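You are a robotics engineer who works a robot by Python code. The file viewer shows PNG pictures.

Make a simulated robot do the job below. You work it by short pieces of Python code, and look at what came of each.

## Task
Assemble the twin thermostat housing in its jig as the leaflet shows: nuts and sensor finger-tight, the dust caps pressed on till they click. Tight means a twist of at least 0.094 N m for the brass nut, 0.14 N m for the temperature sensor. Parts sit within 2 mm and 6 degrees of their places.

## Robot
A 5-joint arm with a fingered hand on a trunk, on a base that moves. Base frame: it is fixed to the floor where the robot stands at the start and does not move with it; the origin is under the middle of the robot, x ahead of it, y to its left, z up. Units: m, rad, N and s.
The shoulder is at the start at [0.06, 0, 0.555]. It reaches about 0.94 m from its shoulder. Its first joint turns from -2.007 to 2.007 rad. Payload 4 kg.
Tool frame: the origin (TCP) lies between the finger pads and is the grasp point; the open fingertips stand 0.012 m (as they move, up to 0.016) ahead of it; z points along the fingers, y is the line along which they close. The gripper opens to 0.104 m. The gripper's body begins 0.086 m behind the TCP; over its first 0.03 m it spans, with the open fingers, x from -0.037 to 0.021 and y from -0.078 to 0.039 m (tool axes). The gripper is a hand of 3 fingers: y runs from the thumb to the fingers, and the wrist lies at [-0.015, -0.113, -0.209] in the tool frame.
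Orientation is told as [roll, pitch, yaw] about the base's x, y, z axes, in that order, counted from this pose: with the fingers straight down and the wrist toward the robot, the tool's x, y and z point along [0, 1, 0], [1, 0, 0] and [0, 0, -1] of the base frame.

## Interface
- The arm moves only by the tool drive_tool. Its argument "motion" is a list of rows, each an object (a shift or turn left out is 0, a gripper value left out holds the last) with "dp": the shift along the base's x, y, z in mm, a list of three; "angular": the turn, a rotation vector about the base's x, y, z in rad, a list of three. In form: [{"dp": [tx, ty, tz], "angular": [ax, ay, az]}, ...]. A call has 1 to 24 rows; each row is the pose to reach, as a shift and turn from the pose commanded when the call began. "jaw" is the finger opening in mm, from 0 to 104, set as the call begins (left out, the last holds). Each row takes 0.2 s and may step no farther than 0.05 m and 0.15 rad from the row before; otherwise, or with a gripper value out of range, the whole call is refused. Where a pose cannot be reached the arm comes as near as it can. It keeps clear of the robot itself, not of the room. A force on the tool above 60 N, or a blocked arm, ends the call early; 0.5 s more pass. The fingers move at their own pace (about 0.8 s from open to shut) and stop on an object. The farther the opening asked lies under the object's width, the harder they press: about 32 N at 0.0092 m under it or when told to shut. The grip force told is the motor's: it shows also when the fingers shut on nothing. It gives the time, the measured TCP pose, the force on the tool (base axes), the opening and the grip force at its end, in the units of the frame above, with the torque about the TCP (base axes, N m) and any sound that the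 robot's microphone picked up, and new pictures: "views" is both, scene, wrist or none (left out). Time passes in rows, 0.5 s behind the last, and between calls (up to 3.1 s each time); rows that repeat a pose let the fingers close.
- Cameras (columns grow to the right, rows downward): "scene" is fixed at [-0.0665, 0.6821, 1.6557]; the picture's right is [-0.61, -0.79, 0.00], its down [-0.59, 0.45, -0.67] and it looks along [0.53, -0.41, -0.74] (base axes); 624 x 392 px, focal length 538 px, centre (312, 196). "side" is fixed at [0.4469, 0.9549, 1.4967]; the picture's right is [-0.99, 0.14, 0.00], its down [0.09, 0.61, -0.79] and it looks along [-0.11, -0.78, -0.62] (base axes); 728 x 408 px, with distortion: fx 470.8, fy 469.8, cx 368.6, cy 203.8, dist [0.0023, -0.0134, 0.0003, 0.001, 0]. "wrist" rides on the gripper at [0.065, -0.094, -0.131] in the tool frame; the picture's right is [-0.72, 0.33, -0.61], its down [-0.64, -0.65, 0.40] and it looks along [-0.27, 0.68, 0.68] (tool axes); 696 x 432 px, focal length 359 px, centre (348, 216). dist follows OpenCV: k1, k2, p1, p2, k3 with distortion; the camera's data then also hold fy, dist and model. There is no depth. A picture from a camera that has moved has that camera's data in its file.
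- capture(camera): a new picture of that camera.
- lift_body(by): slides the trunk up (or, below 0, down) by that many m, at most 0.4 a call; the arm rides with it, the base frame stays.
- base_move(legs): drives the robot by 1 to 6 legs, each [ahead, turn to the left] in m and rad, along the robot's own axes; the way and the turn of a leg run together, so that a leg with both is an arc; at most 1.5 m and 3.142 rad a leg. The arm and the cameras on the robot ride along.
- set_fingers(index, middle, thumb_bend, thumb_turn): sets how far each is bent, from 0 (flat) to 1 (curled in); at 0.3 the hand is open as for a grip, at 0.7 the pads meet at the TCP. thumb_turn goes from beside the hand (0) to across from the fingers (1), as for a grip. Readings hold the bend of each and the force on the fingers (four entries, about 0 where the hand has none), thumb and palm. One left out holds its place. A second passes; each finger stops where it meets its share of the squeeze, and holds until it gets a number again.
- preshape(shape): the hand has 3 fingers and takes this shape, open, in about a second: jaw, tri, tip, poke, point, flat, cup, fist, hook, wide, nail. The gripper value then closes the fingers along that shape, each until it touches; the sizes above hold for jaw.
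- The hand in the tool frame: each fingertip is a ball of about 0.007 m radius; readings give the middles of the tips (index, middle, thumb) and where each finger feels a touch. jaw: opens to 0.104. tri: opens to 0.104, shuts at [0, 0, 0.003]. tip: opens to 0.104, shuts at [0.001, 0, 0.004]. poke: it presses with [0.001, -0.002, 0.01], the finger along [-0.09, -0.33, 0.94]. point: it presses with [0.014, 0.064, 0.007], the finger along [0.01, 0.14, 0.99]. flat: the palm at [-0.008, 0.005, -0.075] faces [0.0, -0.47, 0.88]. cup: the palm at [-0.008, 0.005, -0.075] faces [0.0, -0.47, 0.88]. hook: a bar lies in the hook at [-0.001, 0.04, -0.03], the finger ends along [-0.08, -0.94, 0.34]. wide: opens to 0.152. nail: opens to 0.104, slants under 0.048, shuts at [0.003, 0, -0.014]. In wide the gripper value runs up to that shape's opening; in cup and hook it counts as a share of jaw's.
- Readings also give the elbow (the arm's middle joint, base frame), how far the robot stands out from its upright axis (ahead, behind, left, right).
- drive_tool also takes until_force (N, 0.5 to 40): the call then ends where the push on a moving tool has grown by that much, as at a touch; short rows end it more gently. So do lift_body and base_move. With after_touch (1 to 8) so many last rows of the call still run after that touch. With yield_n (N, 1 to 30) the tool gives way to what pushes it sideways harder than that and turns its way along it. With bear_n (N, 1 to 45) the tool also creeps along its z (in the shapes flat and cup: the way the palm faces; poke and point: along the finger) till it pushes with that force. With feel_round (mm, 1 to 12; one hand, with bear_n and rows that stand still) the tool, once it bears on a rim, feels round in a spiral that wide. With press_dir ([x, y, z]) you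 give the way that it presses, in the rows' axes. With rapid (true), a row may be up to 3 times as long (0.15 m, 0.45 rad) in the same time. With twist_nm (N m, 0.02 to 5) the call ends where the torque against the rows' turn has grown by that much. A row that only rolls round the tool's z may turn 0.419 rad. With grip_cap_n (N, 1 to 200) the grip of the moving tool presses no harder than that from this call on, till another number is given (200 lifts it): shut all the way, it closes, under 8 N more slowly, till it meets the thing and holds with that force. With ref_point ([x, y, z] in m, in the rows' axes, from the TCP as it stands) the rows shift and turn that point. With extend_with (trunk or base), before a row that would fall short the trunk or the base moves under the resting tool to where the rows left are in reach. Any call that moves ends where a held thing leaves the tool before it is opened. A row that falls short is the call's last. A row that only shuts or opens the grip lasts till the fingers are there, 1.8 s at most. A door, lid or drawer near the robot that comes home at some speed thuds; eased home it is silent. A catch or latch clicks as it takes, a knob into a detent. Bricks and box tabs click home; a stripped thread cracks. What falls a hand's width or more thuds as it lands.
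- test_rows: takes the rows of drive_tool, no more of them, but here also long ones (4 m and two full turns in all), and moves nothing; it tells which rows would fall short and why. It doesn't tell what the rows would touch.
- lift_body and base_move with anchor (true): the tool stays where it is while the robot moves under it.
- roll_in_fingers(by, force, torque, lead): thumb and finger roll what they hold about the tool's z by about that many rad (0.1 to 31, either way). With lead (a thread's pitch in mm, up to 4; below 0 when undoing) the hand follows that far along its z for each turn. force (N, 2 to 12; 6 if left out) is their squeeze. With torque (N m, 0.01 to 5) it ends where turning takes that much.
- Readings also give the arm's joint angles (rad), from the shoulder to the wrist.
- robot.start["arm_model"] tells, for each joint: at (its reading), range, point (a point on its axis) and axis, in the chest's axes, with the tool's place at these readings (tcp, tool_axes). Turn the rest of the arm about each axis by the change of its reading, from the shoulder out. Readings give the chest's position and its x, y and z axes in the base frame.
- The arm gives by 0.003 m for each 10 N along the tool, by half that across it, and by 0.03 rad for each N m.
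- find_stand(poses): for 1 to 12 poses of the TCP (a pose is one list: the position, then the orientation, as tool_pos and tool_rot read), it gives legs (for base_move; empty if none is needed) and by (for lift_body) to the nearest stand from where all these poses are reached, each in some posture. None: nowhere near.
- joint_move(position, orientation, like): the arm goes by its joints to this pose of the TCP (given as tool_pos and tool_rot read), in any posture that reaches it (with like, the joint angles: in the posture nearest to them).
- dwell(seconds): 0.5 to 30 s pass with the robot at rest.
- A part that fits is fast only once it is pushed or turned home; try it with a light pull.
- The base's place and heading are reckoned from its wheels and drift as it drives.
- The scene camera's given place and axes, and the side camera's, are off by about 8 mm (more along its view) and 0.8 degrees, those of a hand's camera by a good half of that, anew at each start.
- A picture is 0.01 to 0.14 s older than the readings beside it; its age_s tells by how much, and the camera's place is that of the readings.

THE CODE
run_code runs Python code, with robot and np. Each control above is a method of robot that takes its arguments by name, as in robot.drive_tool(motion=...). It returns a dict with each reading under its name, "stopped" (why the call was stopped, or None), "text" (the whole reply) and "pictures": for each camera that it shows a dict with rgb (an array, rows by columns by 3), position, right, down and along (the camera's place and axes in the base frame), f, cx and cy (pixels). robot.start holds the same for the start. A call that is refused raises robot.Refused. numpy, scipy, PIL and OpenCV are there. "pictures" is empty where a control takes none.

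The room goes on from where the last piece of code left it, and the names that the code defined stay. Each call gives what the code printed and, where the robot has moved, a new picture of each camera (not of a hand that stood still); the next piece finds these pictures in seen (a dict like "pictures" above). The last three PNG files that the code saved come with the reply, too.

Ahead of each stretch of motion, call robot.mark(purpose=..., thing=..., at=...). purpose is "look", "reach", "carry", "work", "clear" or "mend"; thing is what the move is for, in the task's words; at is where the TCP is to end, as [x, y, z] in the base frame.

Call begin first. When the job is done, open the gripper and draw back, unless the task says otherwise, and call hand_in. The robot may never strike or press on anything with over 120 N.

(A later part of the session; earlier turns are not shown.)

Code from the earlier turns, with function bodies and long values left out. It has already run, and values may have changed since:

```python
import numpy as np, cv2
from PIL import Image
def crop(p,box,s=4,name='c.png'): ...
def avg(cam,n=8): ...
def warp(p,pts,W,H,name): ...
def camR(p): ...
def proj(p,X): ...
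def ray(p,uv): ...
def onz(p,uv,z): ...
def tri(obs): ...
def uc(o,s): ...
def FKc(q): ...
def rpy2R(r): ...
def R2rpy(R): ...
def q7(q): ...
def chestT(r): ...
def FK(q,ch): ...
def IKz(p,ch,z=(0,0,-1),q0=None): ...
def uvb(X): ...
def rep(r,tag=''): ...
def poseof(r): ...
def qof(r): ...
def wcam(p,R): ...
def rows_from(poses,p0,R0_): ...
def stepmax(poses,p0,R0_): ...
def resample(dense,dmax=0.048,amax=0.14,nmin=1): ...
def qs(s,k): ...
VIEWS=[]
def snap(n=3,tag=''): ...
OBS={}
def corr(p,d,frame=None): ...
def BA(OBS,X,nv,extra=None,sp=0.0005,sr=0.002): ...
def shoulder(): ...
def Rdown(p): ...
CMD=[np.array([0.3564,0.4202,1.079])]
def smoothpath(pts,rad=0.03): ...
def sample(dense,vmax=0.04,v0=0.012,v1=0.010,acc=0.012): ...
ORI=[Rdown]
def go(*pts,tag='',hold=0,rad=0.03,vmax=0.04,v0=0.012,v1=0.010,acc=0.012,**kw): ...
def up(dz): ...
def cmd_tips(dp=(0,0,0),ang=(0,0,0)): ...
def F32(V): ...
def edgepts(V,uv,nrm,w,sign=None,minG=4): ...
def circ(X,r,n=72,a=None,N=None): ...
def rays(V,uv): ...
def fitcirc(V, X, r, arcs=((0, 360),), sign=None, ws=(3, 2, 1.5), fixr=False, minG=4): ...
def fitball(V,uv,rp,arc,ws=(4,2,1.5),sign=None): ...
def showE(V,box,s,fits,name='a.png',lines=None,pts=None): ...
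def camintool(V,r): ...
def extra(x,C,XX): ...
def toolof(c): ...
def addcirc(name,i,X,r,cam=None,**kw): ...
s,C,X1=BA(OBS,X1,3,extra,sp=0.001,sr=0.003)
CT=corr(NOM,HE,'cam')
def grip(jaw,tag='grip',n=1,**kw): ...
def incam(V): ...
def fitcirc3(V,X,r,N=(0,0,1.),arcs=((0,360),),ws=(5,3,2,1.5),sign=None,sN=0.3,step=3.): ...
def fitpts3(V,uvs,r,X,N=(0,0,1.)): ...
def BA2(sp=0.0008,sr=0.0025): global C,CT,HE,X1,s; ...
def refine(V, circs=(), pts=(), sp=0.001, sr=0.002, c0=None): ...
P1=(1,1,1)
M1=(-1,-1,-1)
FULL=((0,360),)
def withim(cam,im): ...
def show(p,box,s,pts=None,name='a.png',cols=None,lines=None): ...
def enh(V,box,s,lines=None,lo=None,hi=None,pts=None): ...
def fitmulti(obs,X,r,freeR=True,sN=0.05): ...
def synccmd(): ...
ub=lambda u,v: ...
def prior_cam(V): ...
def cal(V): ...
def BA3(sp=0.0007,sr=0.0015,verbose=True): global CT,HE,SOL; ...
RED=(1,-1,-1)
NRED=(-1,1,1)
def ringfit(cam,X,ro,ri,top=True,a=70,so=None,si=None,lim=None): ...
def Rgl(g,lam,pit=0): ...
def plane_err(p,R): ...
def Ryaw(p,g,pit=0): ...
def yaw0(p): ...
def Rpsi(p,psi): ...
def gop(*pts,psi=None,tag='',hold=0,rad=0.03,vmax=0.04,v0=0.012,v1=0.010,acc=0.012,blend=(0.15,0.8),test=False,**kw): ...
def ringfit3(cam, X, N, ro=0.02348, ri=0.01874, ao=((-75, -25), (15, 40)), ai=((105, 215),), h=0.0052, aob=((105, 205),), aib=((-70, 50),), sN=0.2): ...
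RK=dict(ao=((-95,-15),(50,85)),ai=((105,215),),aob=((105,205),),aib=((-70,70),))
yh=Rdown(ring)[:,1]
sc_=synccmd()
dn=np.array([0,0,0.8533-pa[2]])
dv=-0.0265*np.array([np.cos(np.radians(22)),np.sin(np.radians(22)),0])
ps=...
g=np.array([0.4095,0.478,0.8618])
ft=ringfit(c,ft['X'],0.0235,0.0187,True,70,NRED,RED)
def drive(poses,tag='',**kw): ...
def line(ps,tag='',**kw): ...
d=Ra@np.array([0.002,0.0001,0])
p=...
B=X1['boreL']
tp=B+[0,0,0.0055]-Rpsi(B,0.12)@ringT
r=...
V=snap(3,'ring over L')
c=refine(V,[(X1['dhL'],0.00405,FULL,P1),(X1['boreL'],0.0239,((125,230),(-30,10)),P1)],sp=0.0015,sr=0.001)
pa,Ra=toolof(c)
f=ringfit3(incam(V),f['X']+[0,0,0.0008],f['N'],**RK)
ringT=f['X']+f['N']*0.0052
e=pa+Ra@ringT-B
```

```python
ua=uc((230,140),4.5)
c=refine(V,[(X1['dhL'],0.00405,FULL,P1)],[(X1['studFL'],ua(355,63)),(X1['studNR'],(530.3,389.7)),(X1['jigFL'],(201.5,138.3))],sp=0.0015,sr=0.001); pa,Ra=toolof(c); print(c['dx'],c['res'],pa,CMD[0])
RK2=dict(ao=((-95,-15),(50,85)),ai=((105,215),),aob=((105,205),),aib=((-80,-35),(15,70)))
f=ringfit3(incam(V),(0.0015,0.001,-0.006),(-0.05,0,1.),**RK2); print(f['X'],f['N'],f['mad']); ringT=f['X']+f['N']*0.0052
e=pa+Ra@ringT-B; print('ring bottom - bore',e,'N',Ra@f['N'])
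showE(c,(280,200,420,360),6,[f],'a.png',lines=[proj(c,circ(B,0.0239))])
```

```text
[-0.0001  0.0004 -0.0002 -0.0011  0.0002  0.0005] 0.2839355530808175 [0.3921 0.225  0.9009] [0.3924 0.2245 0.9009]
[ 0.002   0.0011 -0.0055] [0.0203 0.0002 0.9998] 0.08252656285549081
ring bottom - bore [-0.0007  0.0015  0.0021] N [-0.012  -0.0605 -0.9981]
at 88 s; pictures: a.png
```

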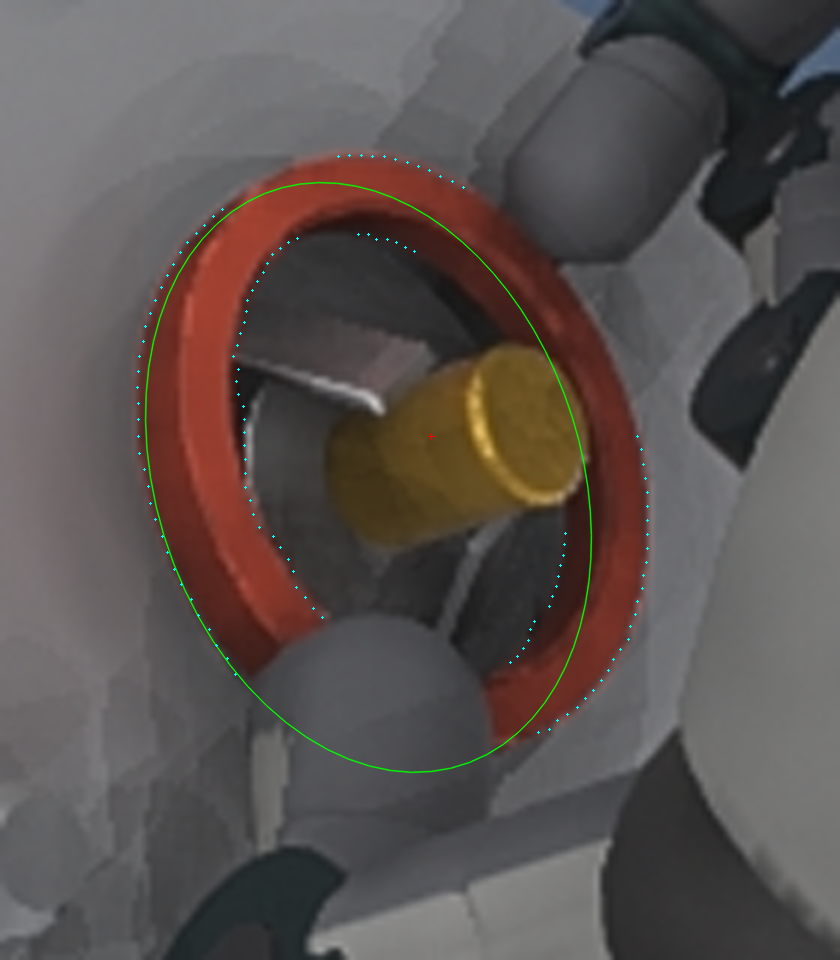

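```python
p=CMD[0].copy(); ps=[p+[0.0008,-0.0018,-z] for z in (0.0,0.001,0.0025,0.004,0.0055)]
r=line(ps,'set',until_force=2.5); print(r['fingertips'],r['finger forces'],CMD[0]-p)
V=snap(2,'ring set'); a=crop(V,(280,200,420,360),5,'a.png')
```

```text
set | clock=89.0 pos=[0.3942, 0.2223, 0.8965] rot=[-0.081, 0.0, -0.17] force=[-0.4, 1.6, 1.6] torque=[0.0, 0.0, -0.02] gap=0.0399 grip=2.6  
    touch: [[0.0011, 0.0229, -0.0079], -, [0.0013, -0.0231, -0.0066]]
    joints allow a turn about the tool's z of: [0.0, 0.0]
[[0.0009, 0.0274, -0.014], [-0.0088, -0.0036, -0.0535], [0.0015, -0.0282, -0.016]] [4.3, 0.0, 0.1, 0.1, 4.5, 0.0] [ 0.0008 -0.0018 -0.0055]
at 89 s; pictures: scene, wrist, side, a.png
```

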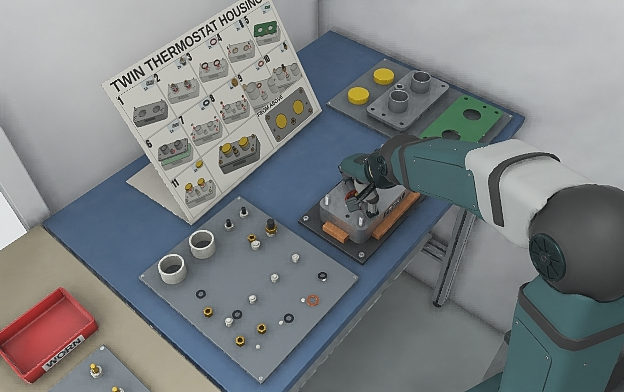

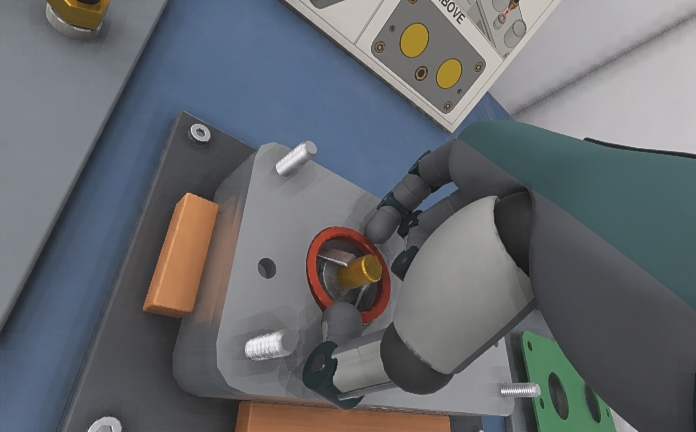

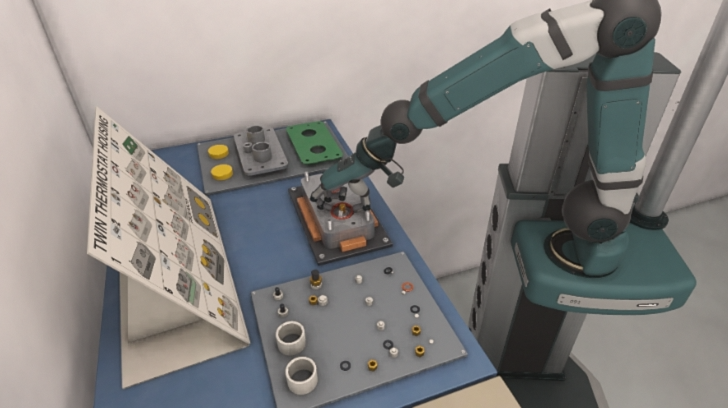

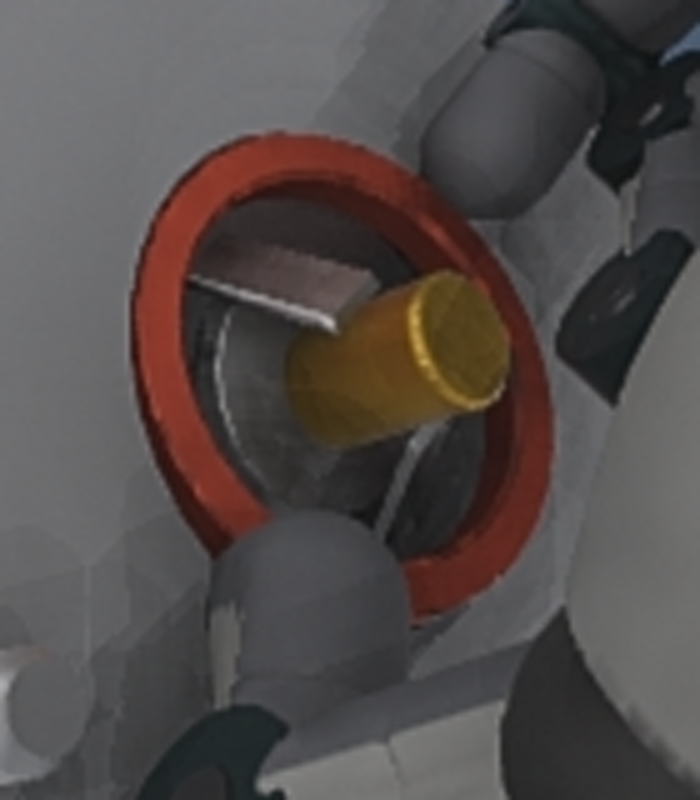

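```python
c=refine(V,[(X1['dhL'],0.00405,FULL,P1)],[(X1['studFL'],(311.3,147.7)),(X1['studNR'],(536.3,390.0)),(X1['jigFL'],(199.7,132.0))],sp=0.0015,sr=0.001); pa,Ra=toolof(c); print(c['dx'],c['res'],pa,CMD[0])
f=ringfit3(incam(V),(0.0012,0.001,-0.007),(-0.03,0,1.),ao=((-95,-15),(50,85)),ai=((105,215),),aob=((200,205),),aib=((-80,-35),(15,70))); print(f['X'],f['N'],f['mad']); ringT=f['X']+f['N']*0.0052
e=pa+Ra@ringT-B; print('ring bottom - bore',e,'N',Ra@f['N'])
showE(c,(280,200,420,360),6,[f],'a.png',lines=[proj(c,circ(B,0.0239))])
```

```text
[-0.      0.0004  0.0002 -0.0023  0.      0.0001] 0.21968197400804285 [0.3933 0.2229 0.8963] [0.3932 0.2227 0.8954]
[ 0.0022  0.0013 -0.0056] [-0.0761 -0.0138  0.997 ] 0.0719691427505352
ring bottom - bore [ 0.0006 -0.0008 -0.0023] N [-0.0418 -0.1545 -0.9871]
at 89 s; pictures: a.png
```

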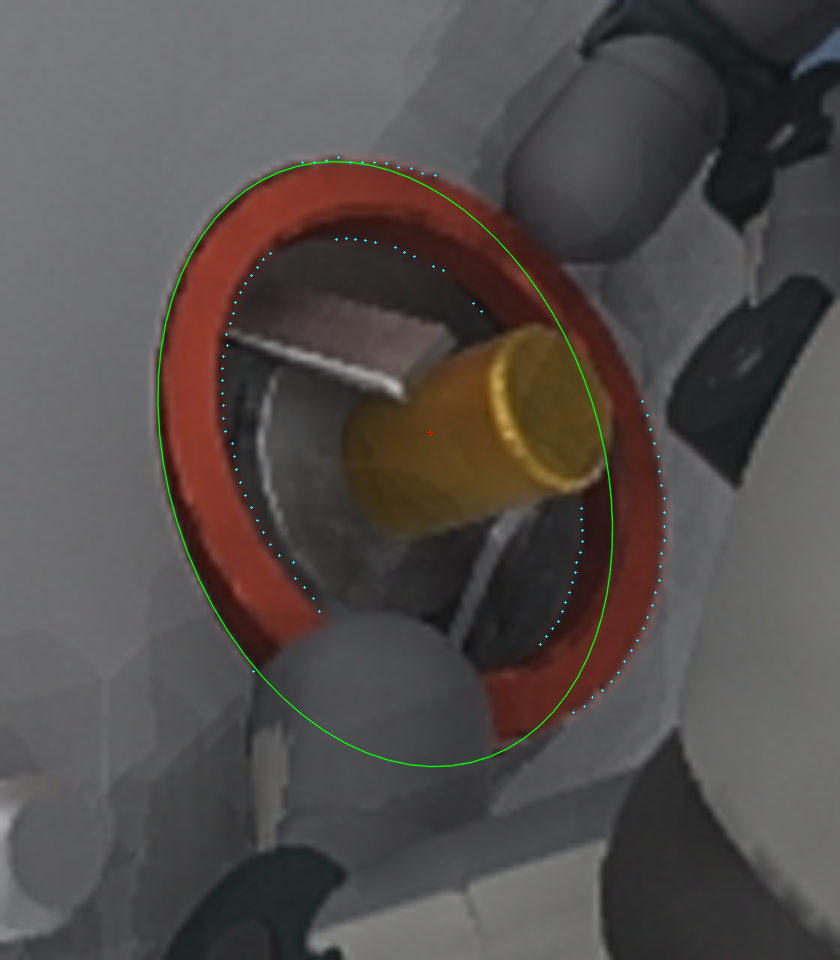

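```python
p=CMD[0].copy(); r=line([p+[-0.0005,0.001,0]]*2,'centre'); print(r['finger forces'])
robot.mark(purpose='clear',thing='sealing ring',at=list(map(float,up(0.04))))
r=grip(48,'release')
V=snap(2,'ring released'); crop(V,(280,200,420,360),5,'a.png');
```

```text
centre | clock=89.5 pos=[0.3929, 0.2232, 0.8951] rot=[-0.081, 0.0, -0.17] force=[0.5, -1.1, 0.7] torque=[0.03, 0.02, -0.02] gap=0.0399 grip=3.2  
    touch: [[0.0013, 0.0229, -0.0076], -, [0.0008, -0.0238, -0.0059]]
    joints allow a turn about the tool's z of: [0.0, 0.0]
[4.1, 0.1, 0.1, 0.1, 3.6, 0.0]
release | clock=90.6 pos=[0.3931, 0.2236, 0.8952] rot=[-0.081, 0.0, -0.17] force=[0.4, 0.1, 0.1] torque=[-0.02, -0.01, -0.02] gap=0.0491 grip=0.0  
    mean force: [-0.44, -0.52, 0.22]
    joints allow a turn about the tool's z of: [0.0, 0.0]
   tips [[0.0013, 0.0306, -0.0128], [-0.0087, -0.003, -0.0477], [0.001, -0.032, -0.0142]] ff [0.0, 0.1, 0.0, 0.0, 0.0, 0.0]
at 91 s; pictures: scene, wrist, side, a.png
```

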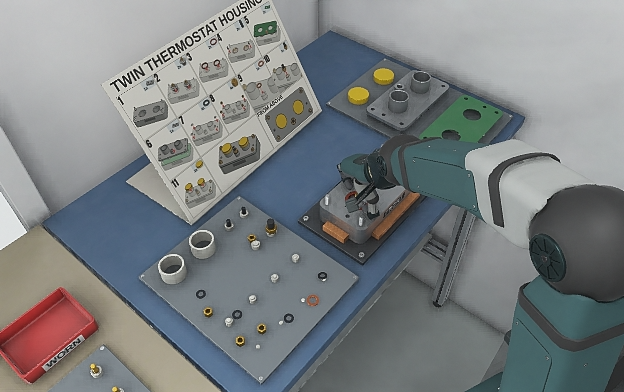

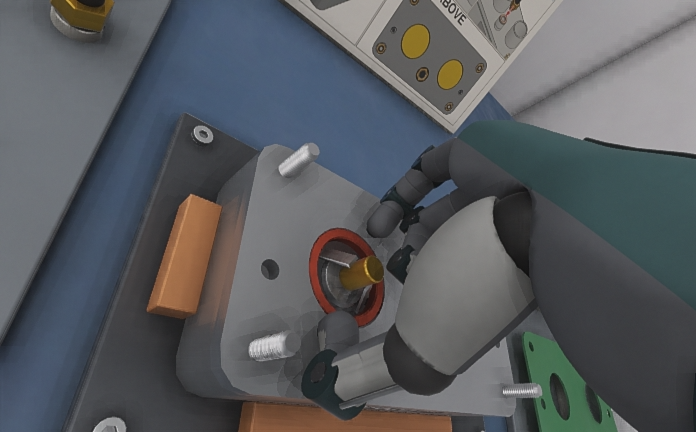

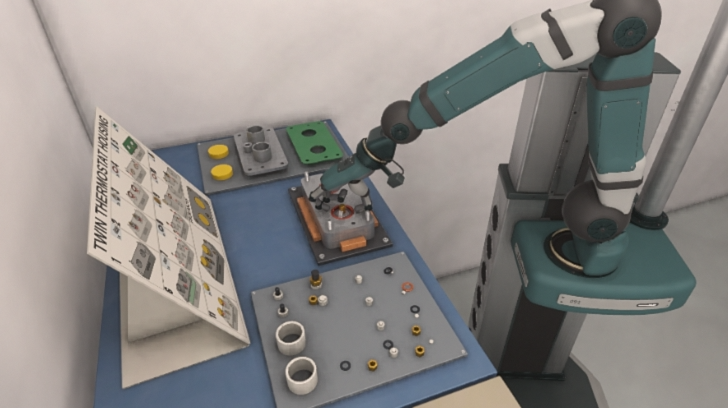

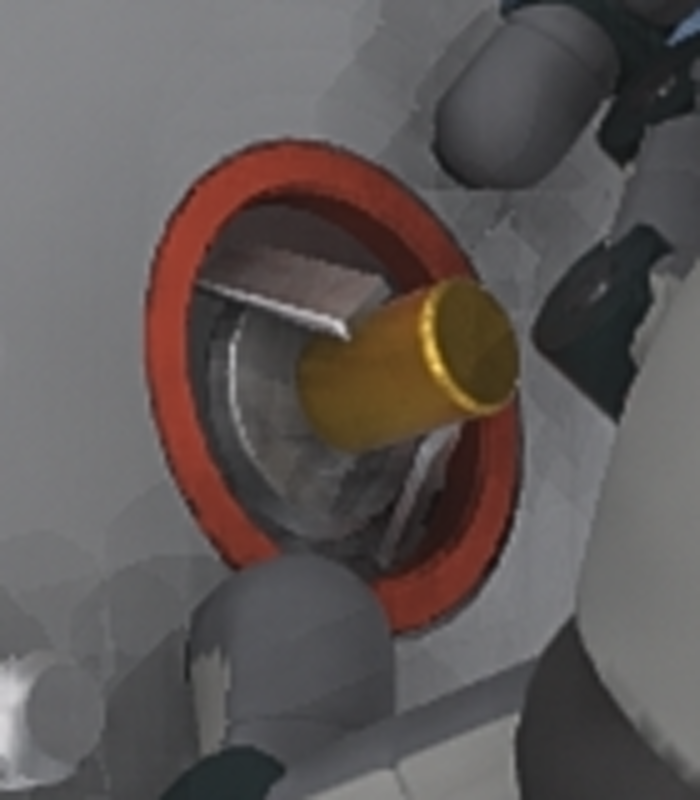

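```python
r=gop(np.r_[CMD[0][:2],0.945],psi=0,tag='rise',v0=0.006,v1=0.015,vmax=0.025,blend=(0.4,1.0))
V=snap(3,'housing with rings'); c=cal(V); show(c,(180,160,520,432),3.5,proj(c,np.array([X1[k] for k in('studFL','studNL','studFR','studNR','dhL','dhR')])),'b.png')
r=rep(robot.preshape(shape='tip'),'tip')
robot.mark(purpose='reach',thing='dowel pin',at=list(map(float,X1['dw1top'])))
tp=X1['dw1top']+[0,0,0.018]
r=gop(np.r_[tp[:2],0.94],tp,tag='hover dw1',jaw=20,v1=0.004,acc=0.01,grip_cap_n=10); print(CMD[0],r['fingertips'])
V=snap(3,'dw1'); c=cal(V); iv=len(VIEWS)-1; C[iv]=c; print(iv)
show(c,(180,160,420,400),5,proj(c,np.array(list(X1.values()))),'a.png');
```

```text
rise | clock=91.7 pos=[0.3932, 0.2233, 0.9459] rot=[0.0, 0.003, -0.291] force=[-0.4, 0.7, -0.5] torque=[-0.01, -0.04, 0.03] gap=0.0491 grip=0.1  
    joints allow a turn about the tool's z of: [0.0, 0.0]
tip | clock=92.6 pos=[0.3932, 0.2231, 0.9454] rot=[-0.001, 0.002, -0.289] force=[0.2, 0.1, 0.9] torque=[-0.02, 0.02, -0.03] gap=0.0916 grip=0.0  
hover dw1 | clock=95.0 pos=[0.5231, 0.3993, 0.8944] rot=[0.007, 0.0, 0.058] force=[0.7, 0.2, 0.9] torque=[0.02, 0.05, 0.0] gap=0.0196 grip=0.1  
    joints allow a turn about the tool's z of: [0.0, 0.0]
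[0.5217 0.3996 0.8948] [[-0.0003, 0.0179, 0.0038], [-0.0085, -0.0041, -0.0467], [-0.0005, -0.0182, 0.003]]
38
at 95 s; pictures: scene, wrist, side, b.png, a.png
```

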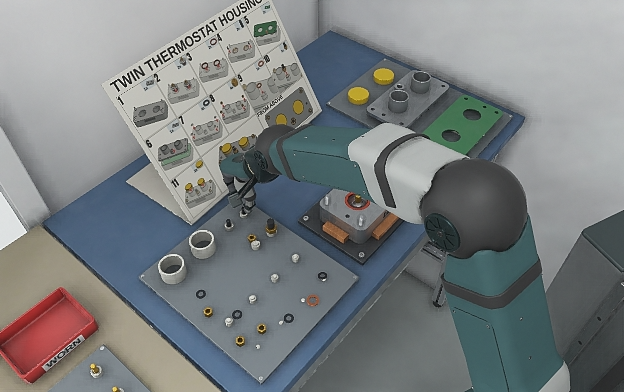

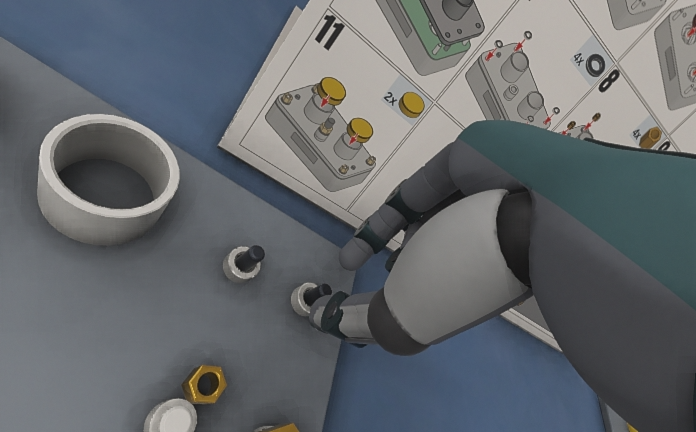

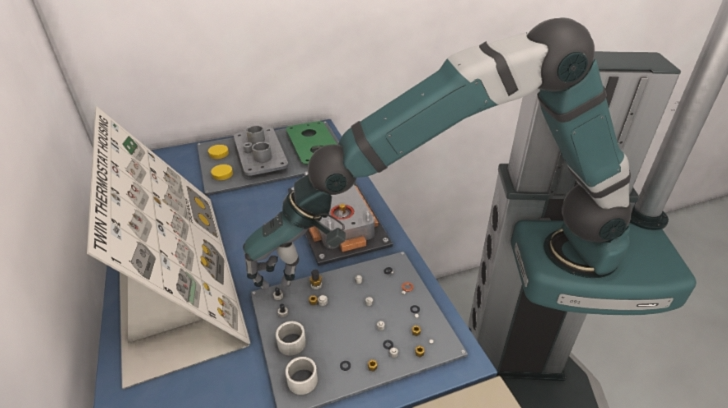

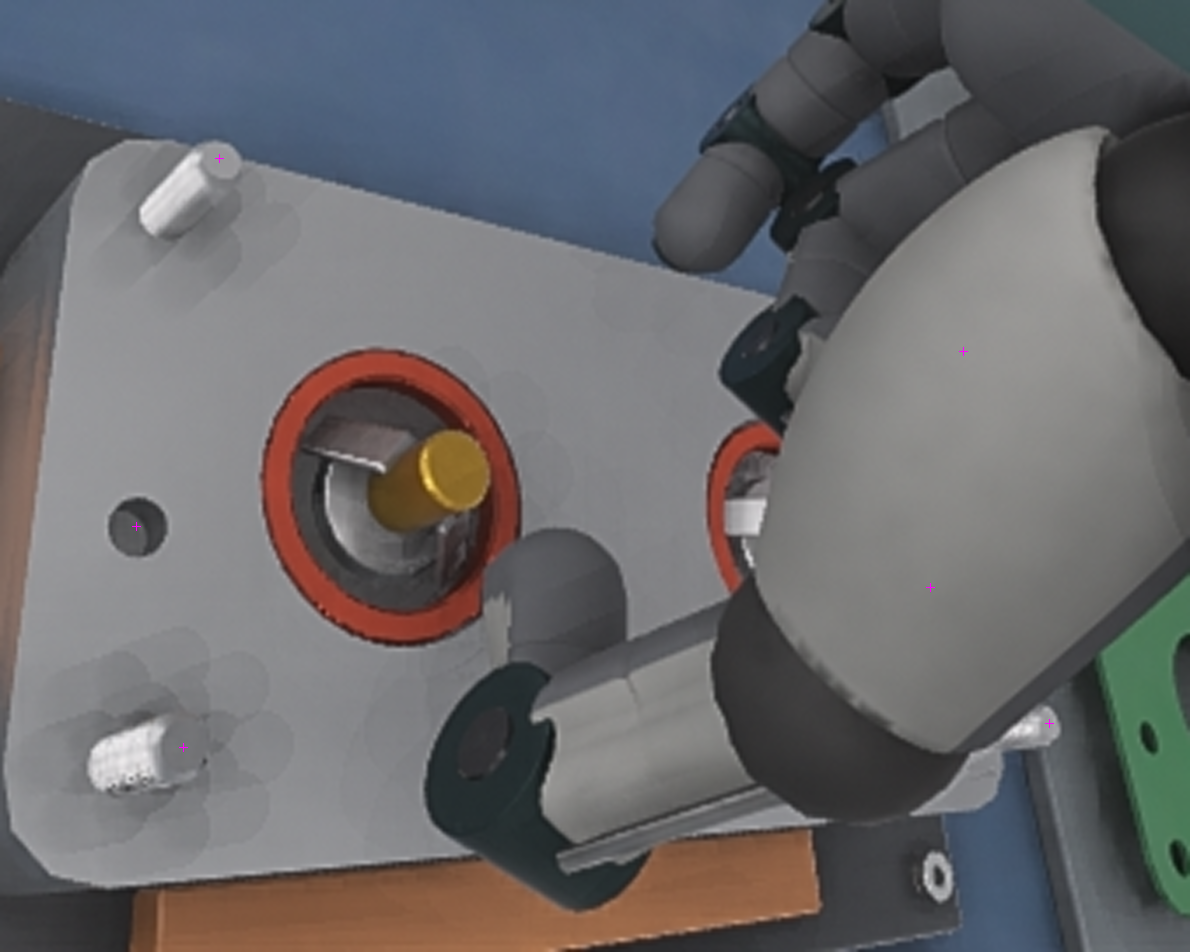

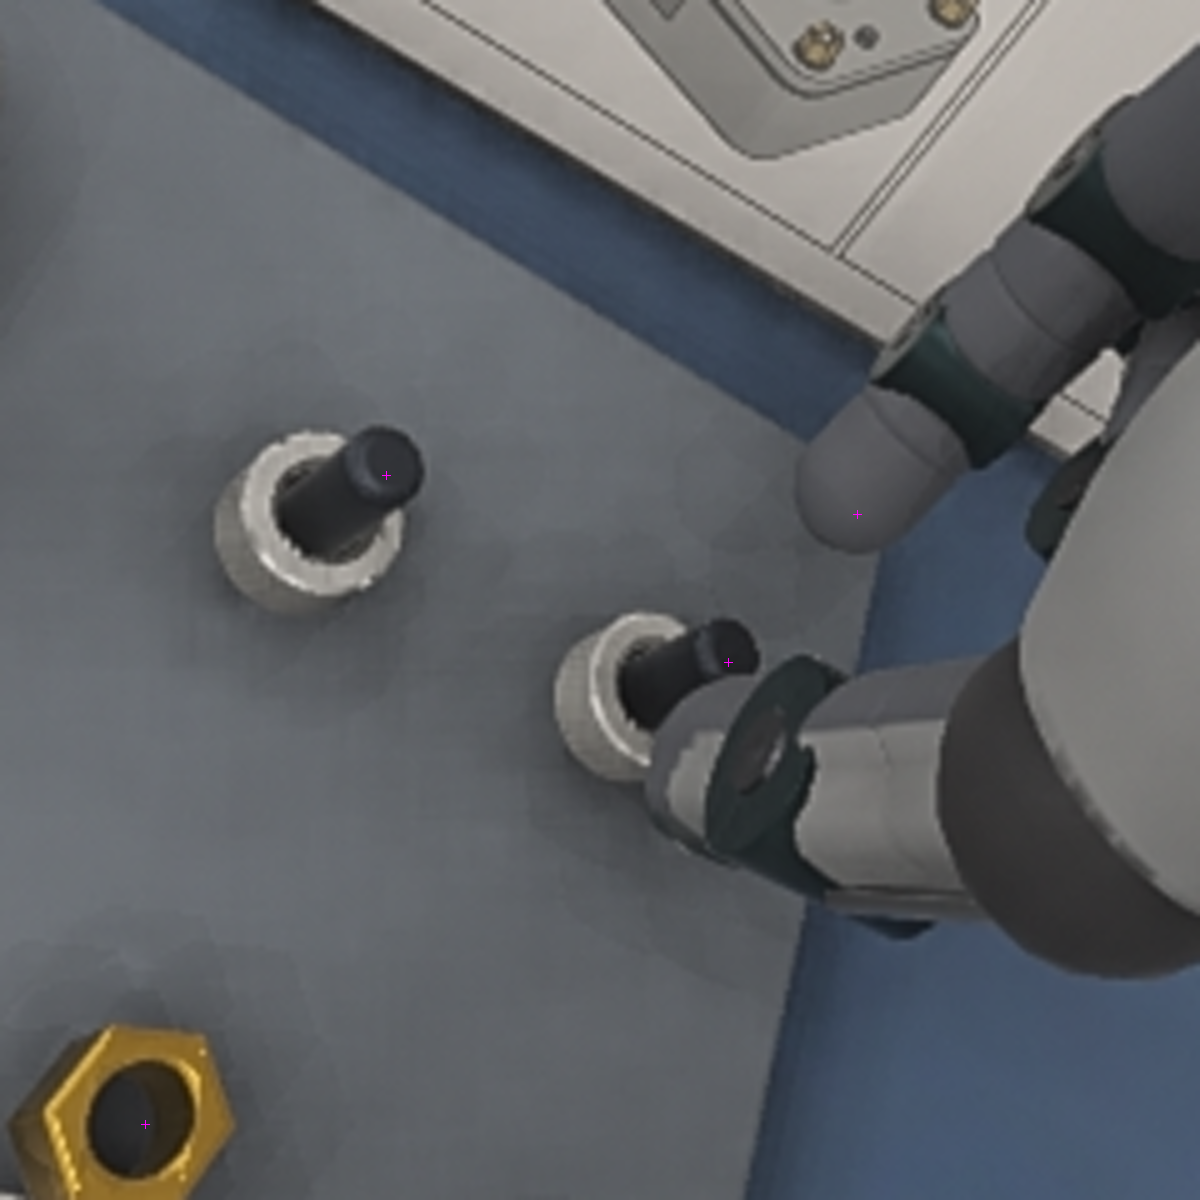

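```python
ua=uc((180,160),5)
for k,uv in {'dw2top':ua(388,466),'dw1top':ua(730,650)}.items(): OBS[k].append((iv,uv))
addcirc('n4',iv,onz(c,ua(141,1119),X1['n4'][2]),0.0042,sign=P1,ws=(2,1.5))
for i in (0,1,2,iv):
    for k in ('dw1top','dw2top'):
        if i==2 and k=='dw2top': continue
        ff=fitcirc(C[i],X1[k]-[0,0,0.0005],0.0036,arcs=((-85,85),) if not(i==iv and k=='dw1top') else ((0,90),),sign=P1,ws=(2,1.5)); print(i,k,ff['X'],round(ff['r']*1e3,2))
BA3()
for k in ('dw1top','dw2top','n4'): print(k,X1[k],[np.round(proj(C[v],X1[k])[0]-uv,1) for v,uv in OBS[k]])
pa,Ra=toolof(C[iv]); print(pa,CMD[0],Ra.T@(X1['dw1top']-pa))
c15=refine(VIEWS[15],[(X1['dhL'],0.00405,FULL,P1),(X1['boreL'],0.0239,((60,280),),P1)])
show(c15,(232,278,268,314),24,None,'a.png',lines=[proj(c15,circ(X1['dhL']-[0,0,z],0.00405)) for z in (0,0.008,0.010,0.012)]);
```

```text
n4 38 [0.4605 0.4206 0.8667] 4.21 0.04 90
0 dw1top [0.523  0.399  0.8763] 3.55
0 dw2top [0.513  0.4382 0.8768] 3.54
1 dw1top [0.523  0.3982 0.8763] 3.5
1 dw2top [0.5126 0.438  0.8768] 3.7
2 dw1top [0.5232 0.3978 0.8763] 3.51
38 dw1top [0.5229 0.3997 0.8763] 3.63
38 dw2top [0.5127 0.4392 0.8768] 4.0
cost 66.4 HE [-0.0026  0.003   0.0002 -0.0042 -0.0045  0.0035]
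{0: [-0.7, 0.9, 0.5, -0.2, -0.7, 0.1], 1: [-0.2, 0.2, -0.5, 0.1, -0.3, 0.1], 2: [0.2, -0.2, 0.2, -0.2, 0.5, 0.8], 5: [0.1, 0.2, -0.2, 0.5, 0.3, -1.1], 9: [0.1, 0.6, 0.2, 0.2, -0.0, 1.1], 10: [-0.1, 0.0, -0.1, 0.0, 0.1, -0.2], 11: [0.7, -0.3, 0.7, -0.2, -0.3, 0.1], 14: [0.2, -0.4, -0.2, 0.1, -0.1, 0.6], 16: [-0.2, -0.3, 0.1, -0.2, -0.2, -0.4], 22: [0.0, 0.1, -0.1, 0.4, -0.2, -0.3], 38: [-0.2, -0.4, -0.6, -0.1, 0.4, -0.4]}
dw1top [0.5218 0.3998 0.877 ] [array([-0.2,  0.2]), array([-0.4, -0. ]), array([-0. , -0.4]), array([ 0.1, -0.3]), array([0.2, 0. ]), array([-0.1,  0.2]), array([-0.1,  0.4])]
dw2top [0.5119 0.4386 0.8773] [array([-0.1,  0.3]), array([-0.1,  0.2]), array([-0. , -0.1]), array([0. , 0.1]), array([0.3, 0.1]), array([-0. , -0.1])]
n4 [0.46   0.4204 0.8669] [array([0.1, 0. ]), array([0.3, 0. ]), array([-0.2,  0.1]), array([ 0.1, -0.1])]
[0.5227 0.3994 0.8932] [0.5217 0.3996 0.8948] [ 0.0004 -0.0009  0.0162]
at 95 s; pictures: a.png
```

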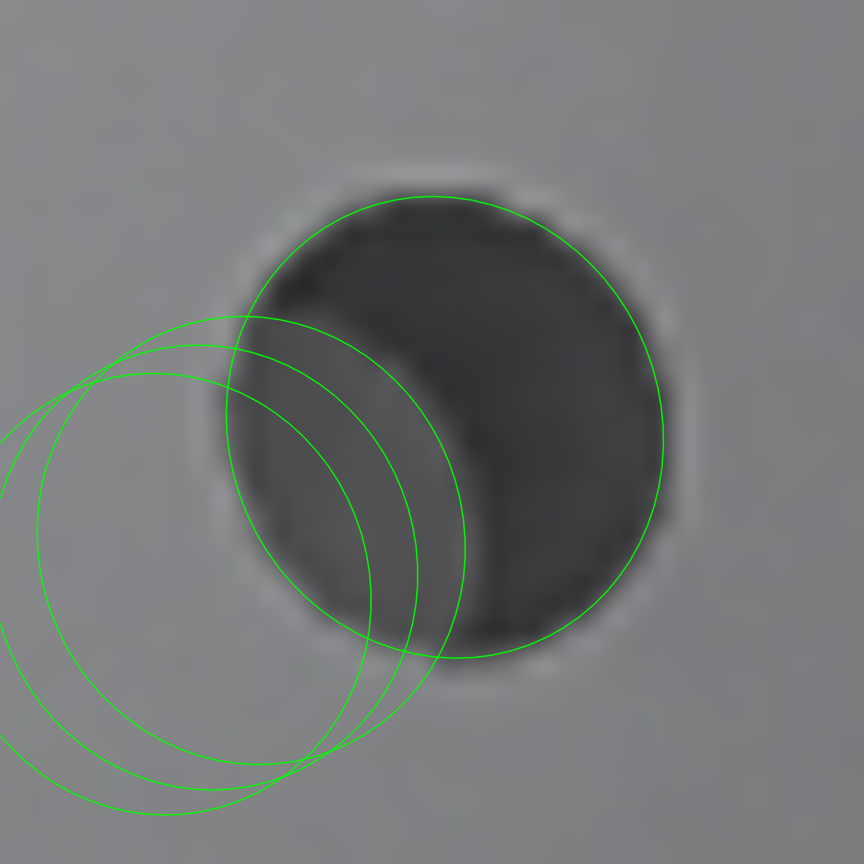

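```python
d=X1['dw1top']+[0,0,0.0005]-Ra@np.array([0.0004,-0.0003,0])-pa; p=CMD[0].copy(); print(d)
r=gop(p+[d[0],d[1],-0.005],p+d,tag='down',vmax=0.008,v0=0.005,v1=0.003,acc=0.003,jaw=16)
V=snap(2,'dw1 open'); a=crop(V,(290,240,390,340),6,'a.png')
r=grip(0,n=3,grip_cap_n=7)
V=snap(3,'dw1 held'); Vd0=V; b=crop(V,(290,240,390,340),6,'a.png'); Image.fromarray(np.hstack([a,b])).save('a.png')
```

```text
[-0.0006  0.     -0.0157]
down | clock=96.2 pos=[0.5223, 0.4004, 0.879] rot=[0.007, 0.0, 0.058] force=[0.4, 0.4, 0.0] torque=[-0.01, 0.03, 0.02] gap=0.0153 grip=0.0  
    joints allow a turn about the tool's z of: [0.0, 0.0]
grip | clock=97.7 pos=[0.5221, 0.399, 0.8794] rot=[0.007, 0.0, 0.058] force=[1.4, 0.3, 0.0] torque=[-0.01, 0.0, -0.01] gap=0.0003 grip=6.9  
    mean force: [0.19, -0.19, 0.18]
    touch: [[0.0013, 0.0031, 0.0036], -, [-0.0003, -0.0042, 0.0032]]
    joints allow a turn about the tool's z of: [0.0, 0.0]
   tips [[0.0006, 0.0071, 0.0045], [-0.0096, -0.0052, -0.0527], [0.0003, -0.0106, 0.0035]] ff [8.4, 0.0, 0.0, 0.1, 8.0, 0.0]
at 98 s; pictures: scene, wrist, side, a.png
```

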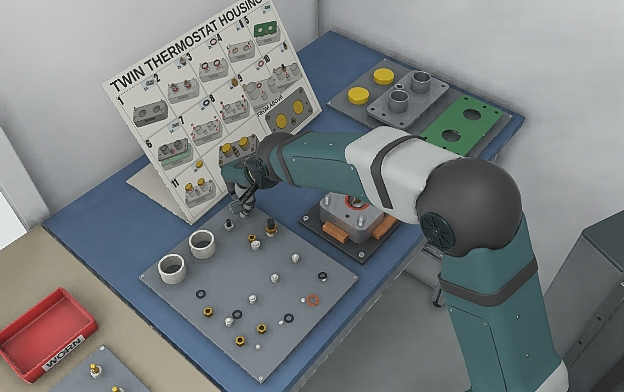

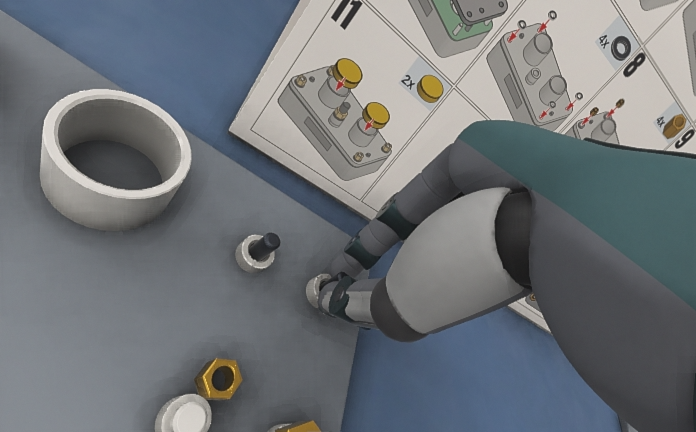

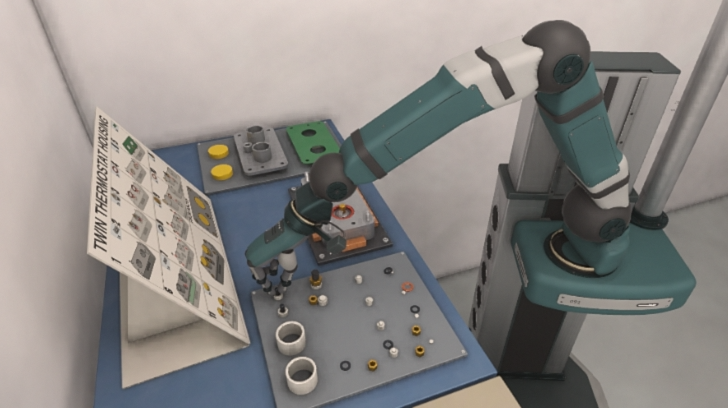

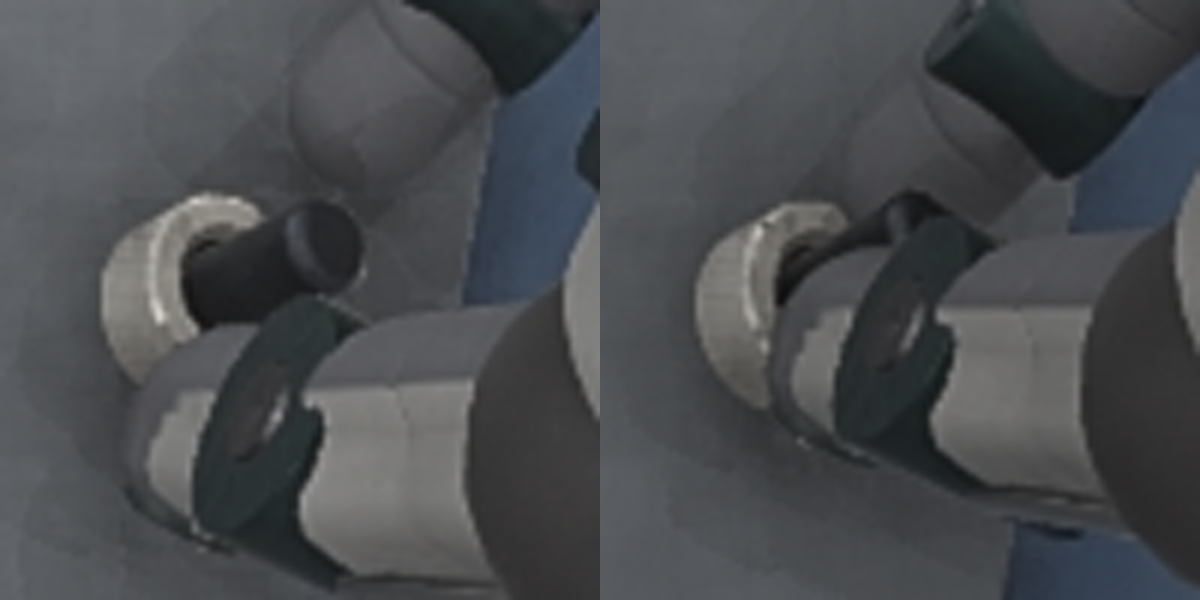

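```python
robot.mark(purpose='carry',thing='dowel pin',at=[0.417,0.093,0.911])
r=gop(up(0.055),tag='lift',vmax=0.02,v0=0.003,v1=0.015,acc=0.006); print(r['fingertips'],r['finger forces'])
V=snap(4,'dw1 lifted'); SDx=avg('side',4); sd=withim('side',SDx); c=cal(V); pa,Ra=toolof(c)
a=enh(V,(295,255,365,325),10,lines=[proj(CT,circ([0.0005,-0.0005,z],0.00355)) for z in (0.0005,0.02)])
u,v=np.int32(proj(sd,pa)[0]); b=enh(sd,(u-17,v-17,u+18,v+18),20,lines=[proj(sd,circ(pa+Ra@[0.0005,-0.0005,z],0.00355)) for z in (0.0005,0.02)])
Image.fromarray(np.hstack([a,b])).save('a.png')
```

```text
lift | clock=99.1 pos=[0.5218, 0.3997, 0.9339] rot=[0.007, -0.002, 0.058] force=[-0.4, -0.9, 0.5] torque=[-0.02, -0.01, 0.0] gap=0.0018 grip=7.0  
    touch: [[0.0018, 0.0026, 0.0036], -, [-0.0003, -0.005, 0.0032]]
    joints allow a turn about the tool's z of: [0.0, 0.0]
[[0.0018, 0.007, 0.0041], [-0.0088, -0.0026, -0.058], [0.0003, -0.0106, 0.0035]] [7.9, 0.1, 0.0, 0.0, 7.9, 0.0]
at 99 s; pictures: scene, wrist, side, a.png
```

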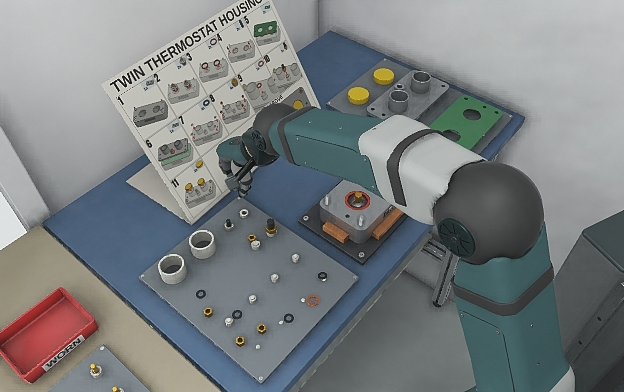

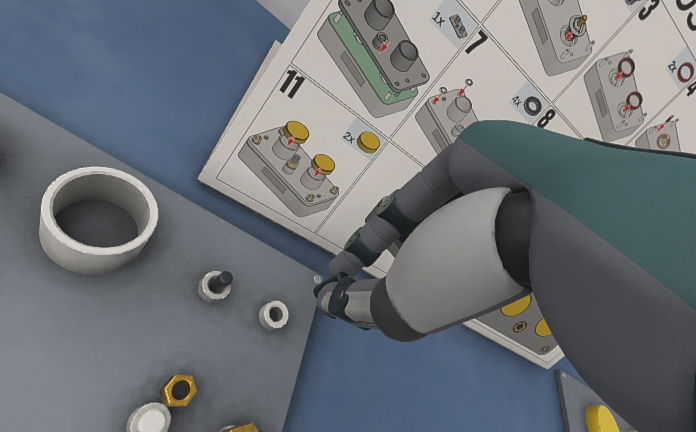

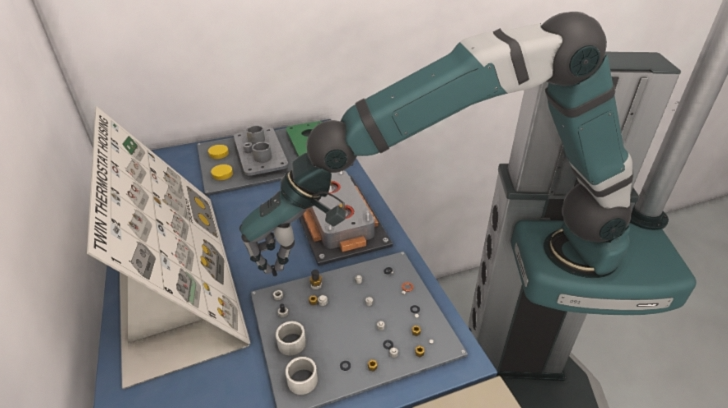

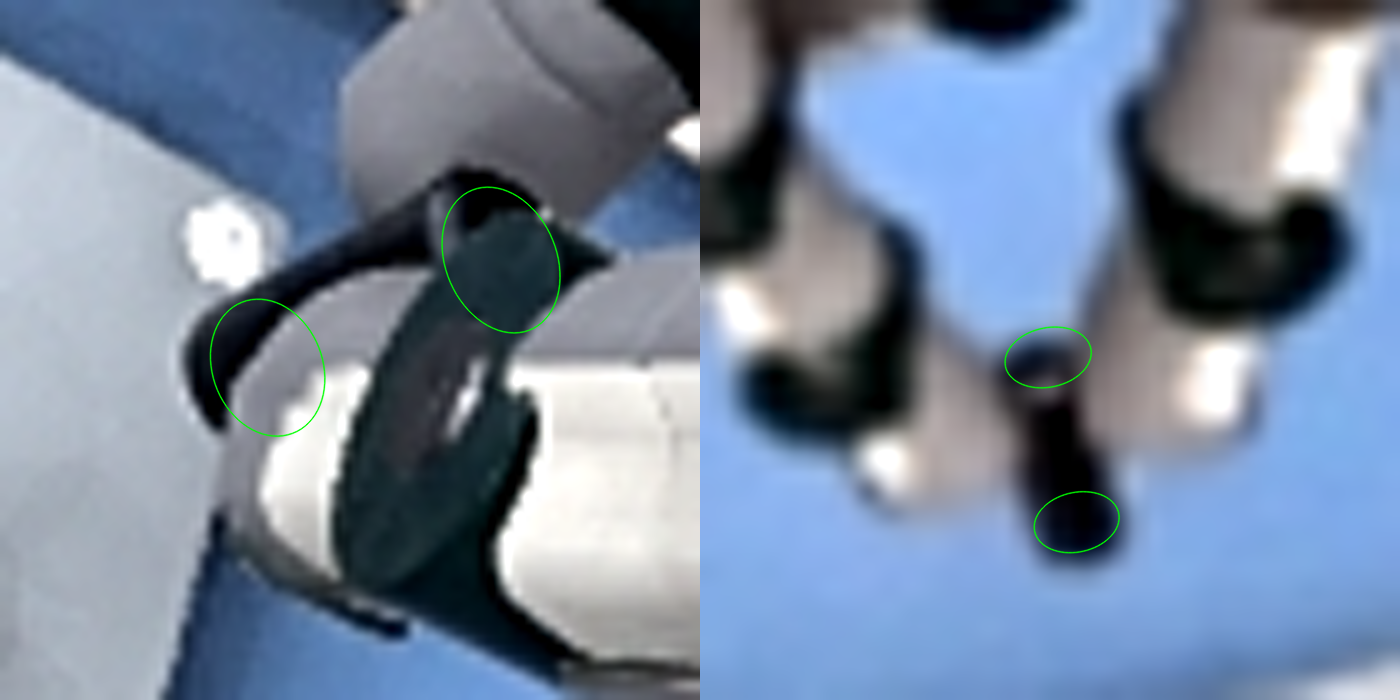

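```python
dwT=np.array([0.0008,-0.001,0.0211]); B=X1['dhR']; tp=B+[0,0,0.006]-Rpsi(B,0)@dwT
pts=[np.r_[CMD[0][:2],0.958],np.r_[tp[:2],0.958],tp]
gop(*pts,test=True,v0=0.012,v1=0.003,acc=0.008,rad=0.012)
r=gop(*pts,tag='dw over R',v0=0.012,v1=0.003,acc=0.008,rad=0.012); print(CMD[0],r['fingertips'],r['finger forces'],r['joint angles'])
V=snap(4,'dw over R'); c=cal(V)
show(c,(0,140,420,400),3.3,proj(c,np.array([X1[k] for k in('studFL','studNL','studFR','studNR','dhL','dhR')])),'a.png');
Image.fromarray(np.hstack([enh(VV,(295,255,365,325),10,lo=20,hi=150) for VV in VIEWS[-2:]])).save('b.png')
```

```text
13 (np.float64(0.03922042584758474), 0.07240914787039035) every row is in reach
fingertips at the last pose, as now bent (base frame): [[0.425, 0.09, 0.922], [0.412, 0.085, 0.984], [0.41, 0.097, 0.923]]
dw over R | clock=102.2 pos=[0.4177, 0.0915, 0.9246] rot=[0.0, -0.002, -0.51] force=[0.6, -0.7, -0.4] torque=[-0.04, -0.02, 0.03] gap=0.0 grip=6.8  
    touch: [[0.002, 0.0027, 0.0056], -, [0.0023, -0.0053, 0.004]]
    joints allow a turn about the tool's z of: [0.0, 0.0]
[0.4179 0.0917 0.9261] [[0.0009, 0.0076, 0.0043], [-0.0088, -0.0026, -0.058], [0.0038, -0.0095, 0.0052]] [7.6, 0.0, 0.1, 0.0, 7.7, 0.0] [1.915, 0.209, 0.0, 1.88, 0.0, 0.403, 0.0]
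at 102 s; pictures: scene, wrist, side, a.png, b.png
```

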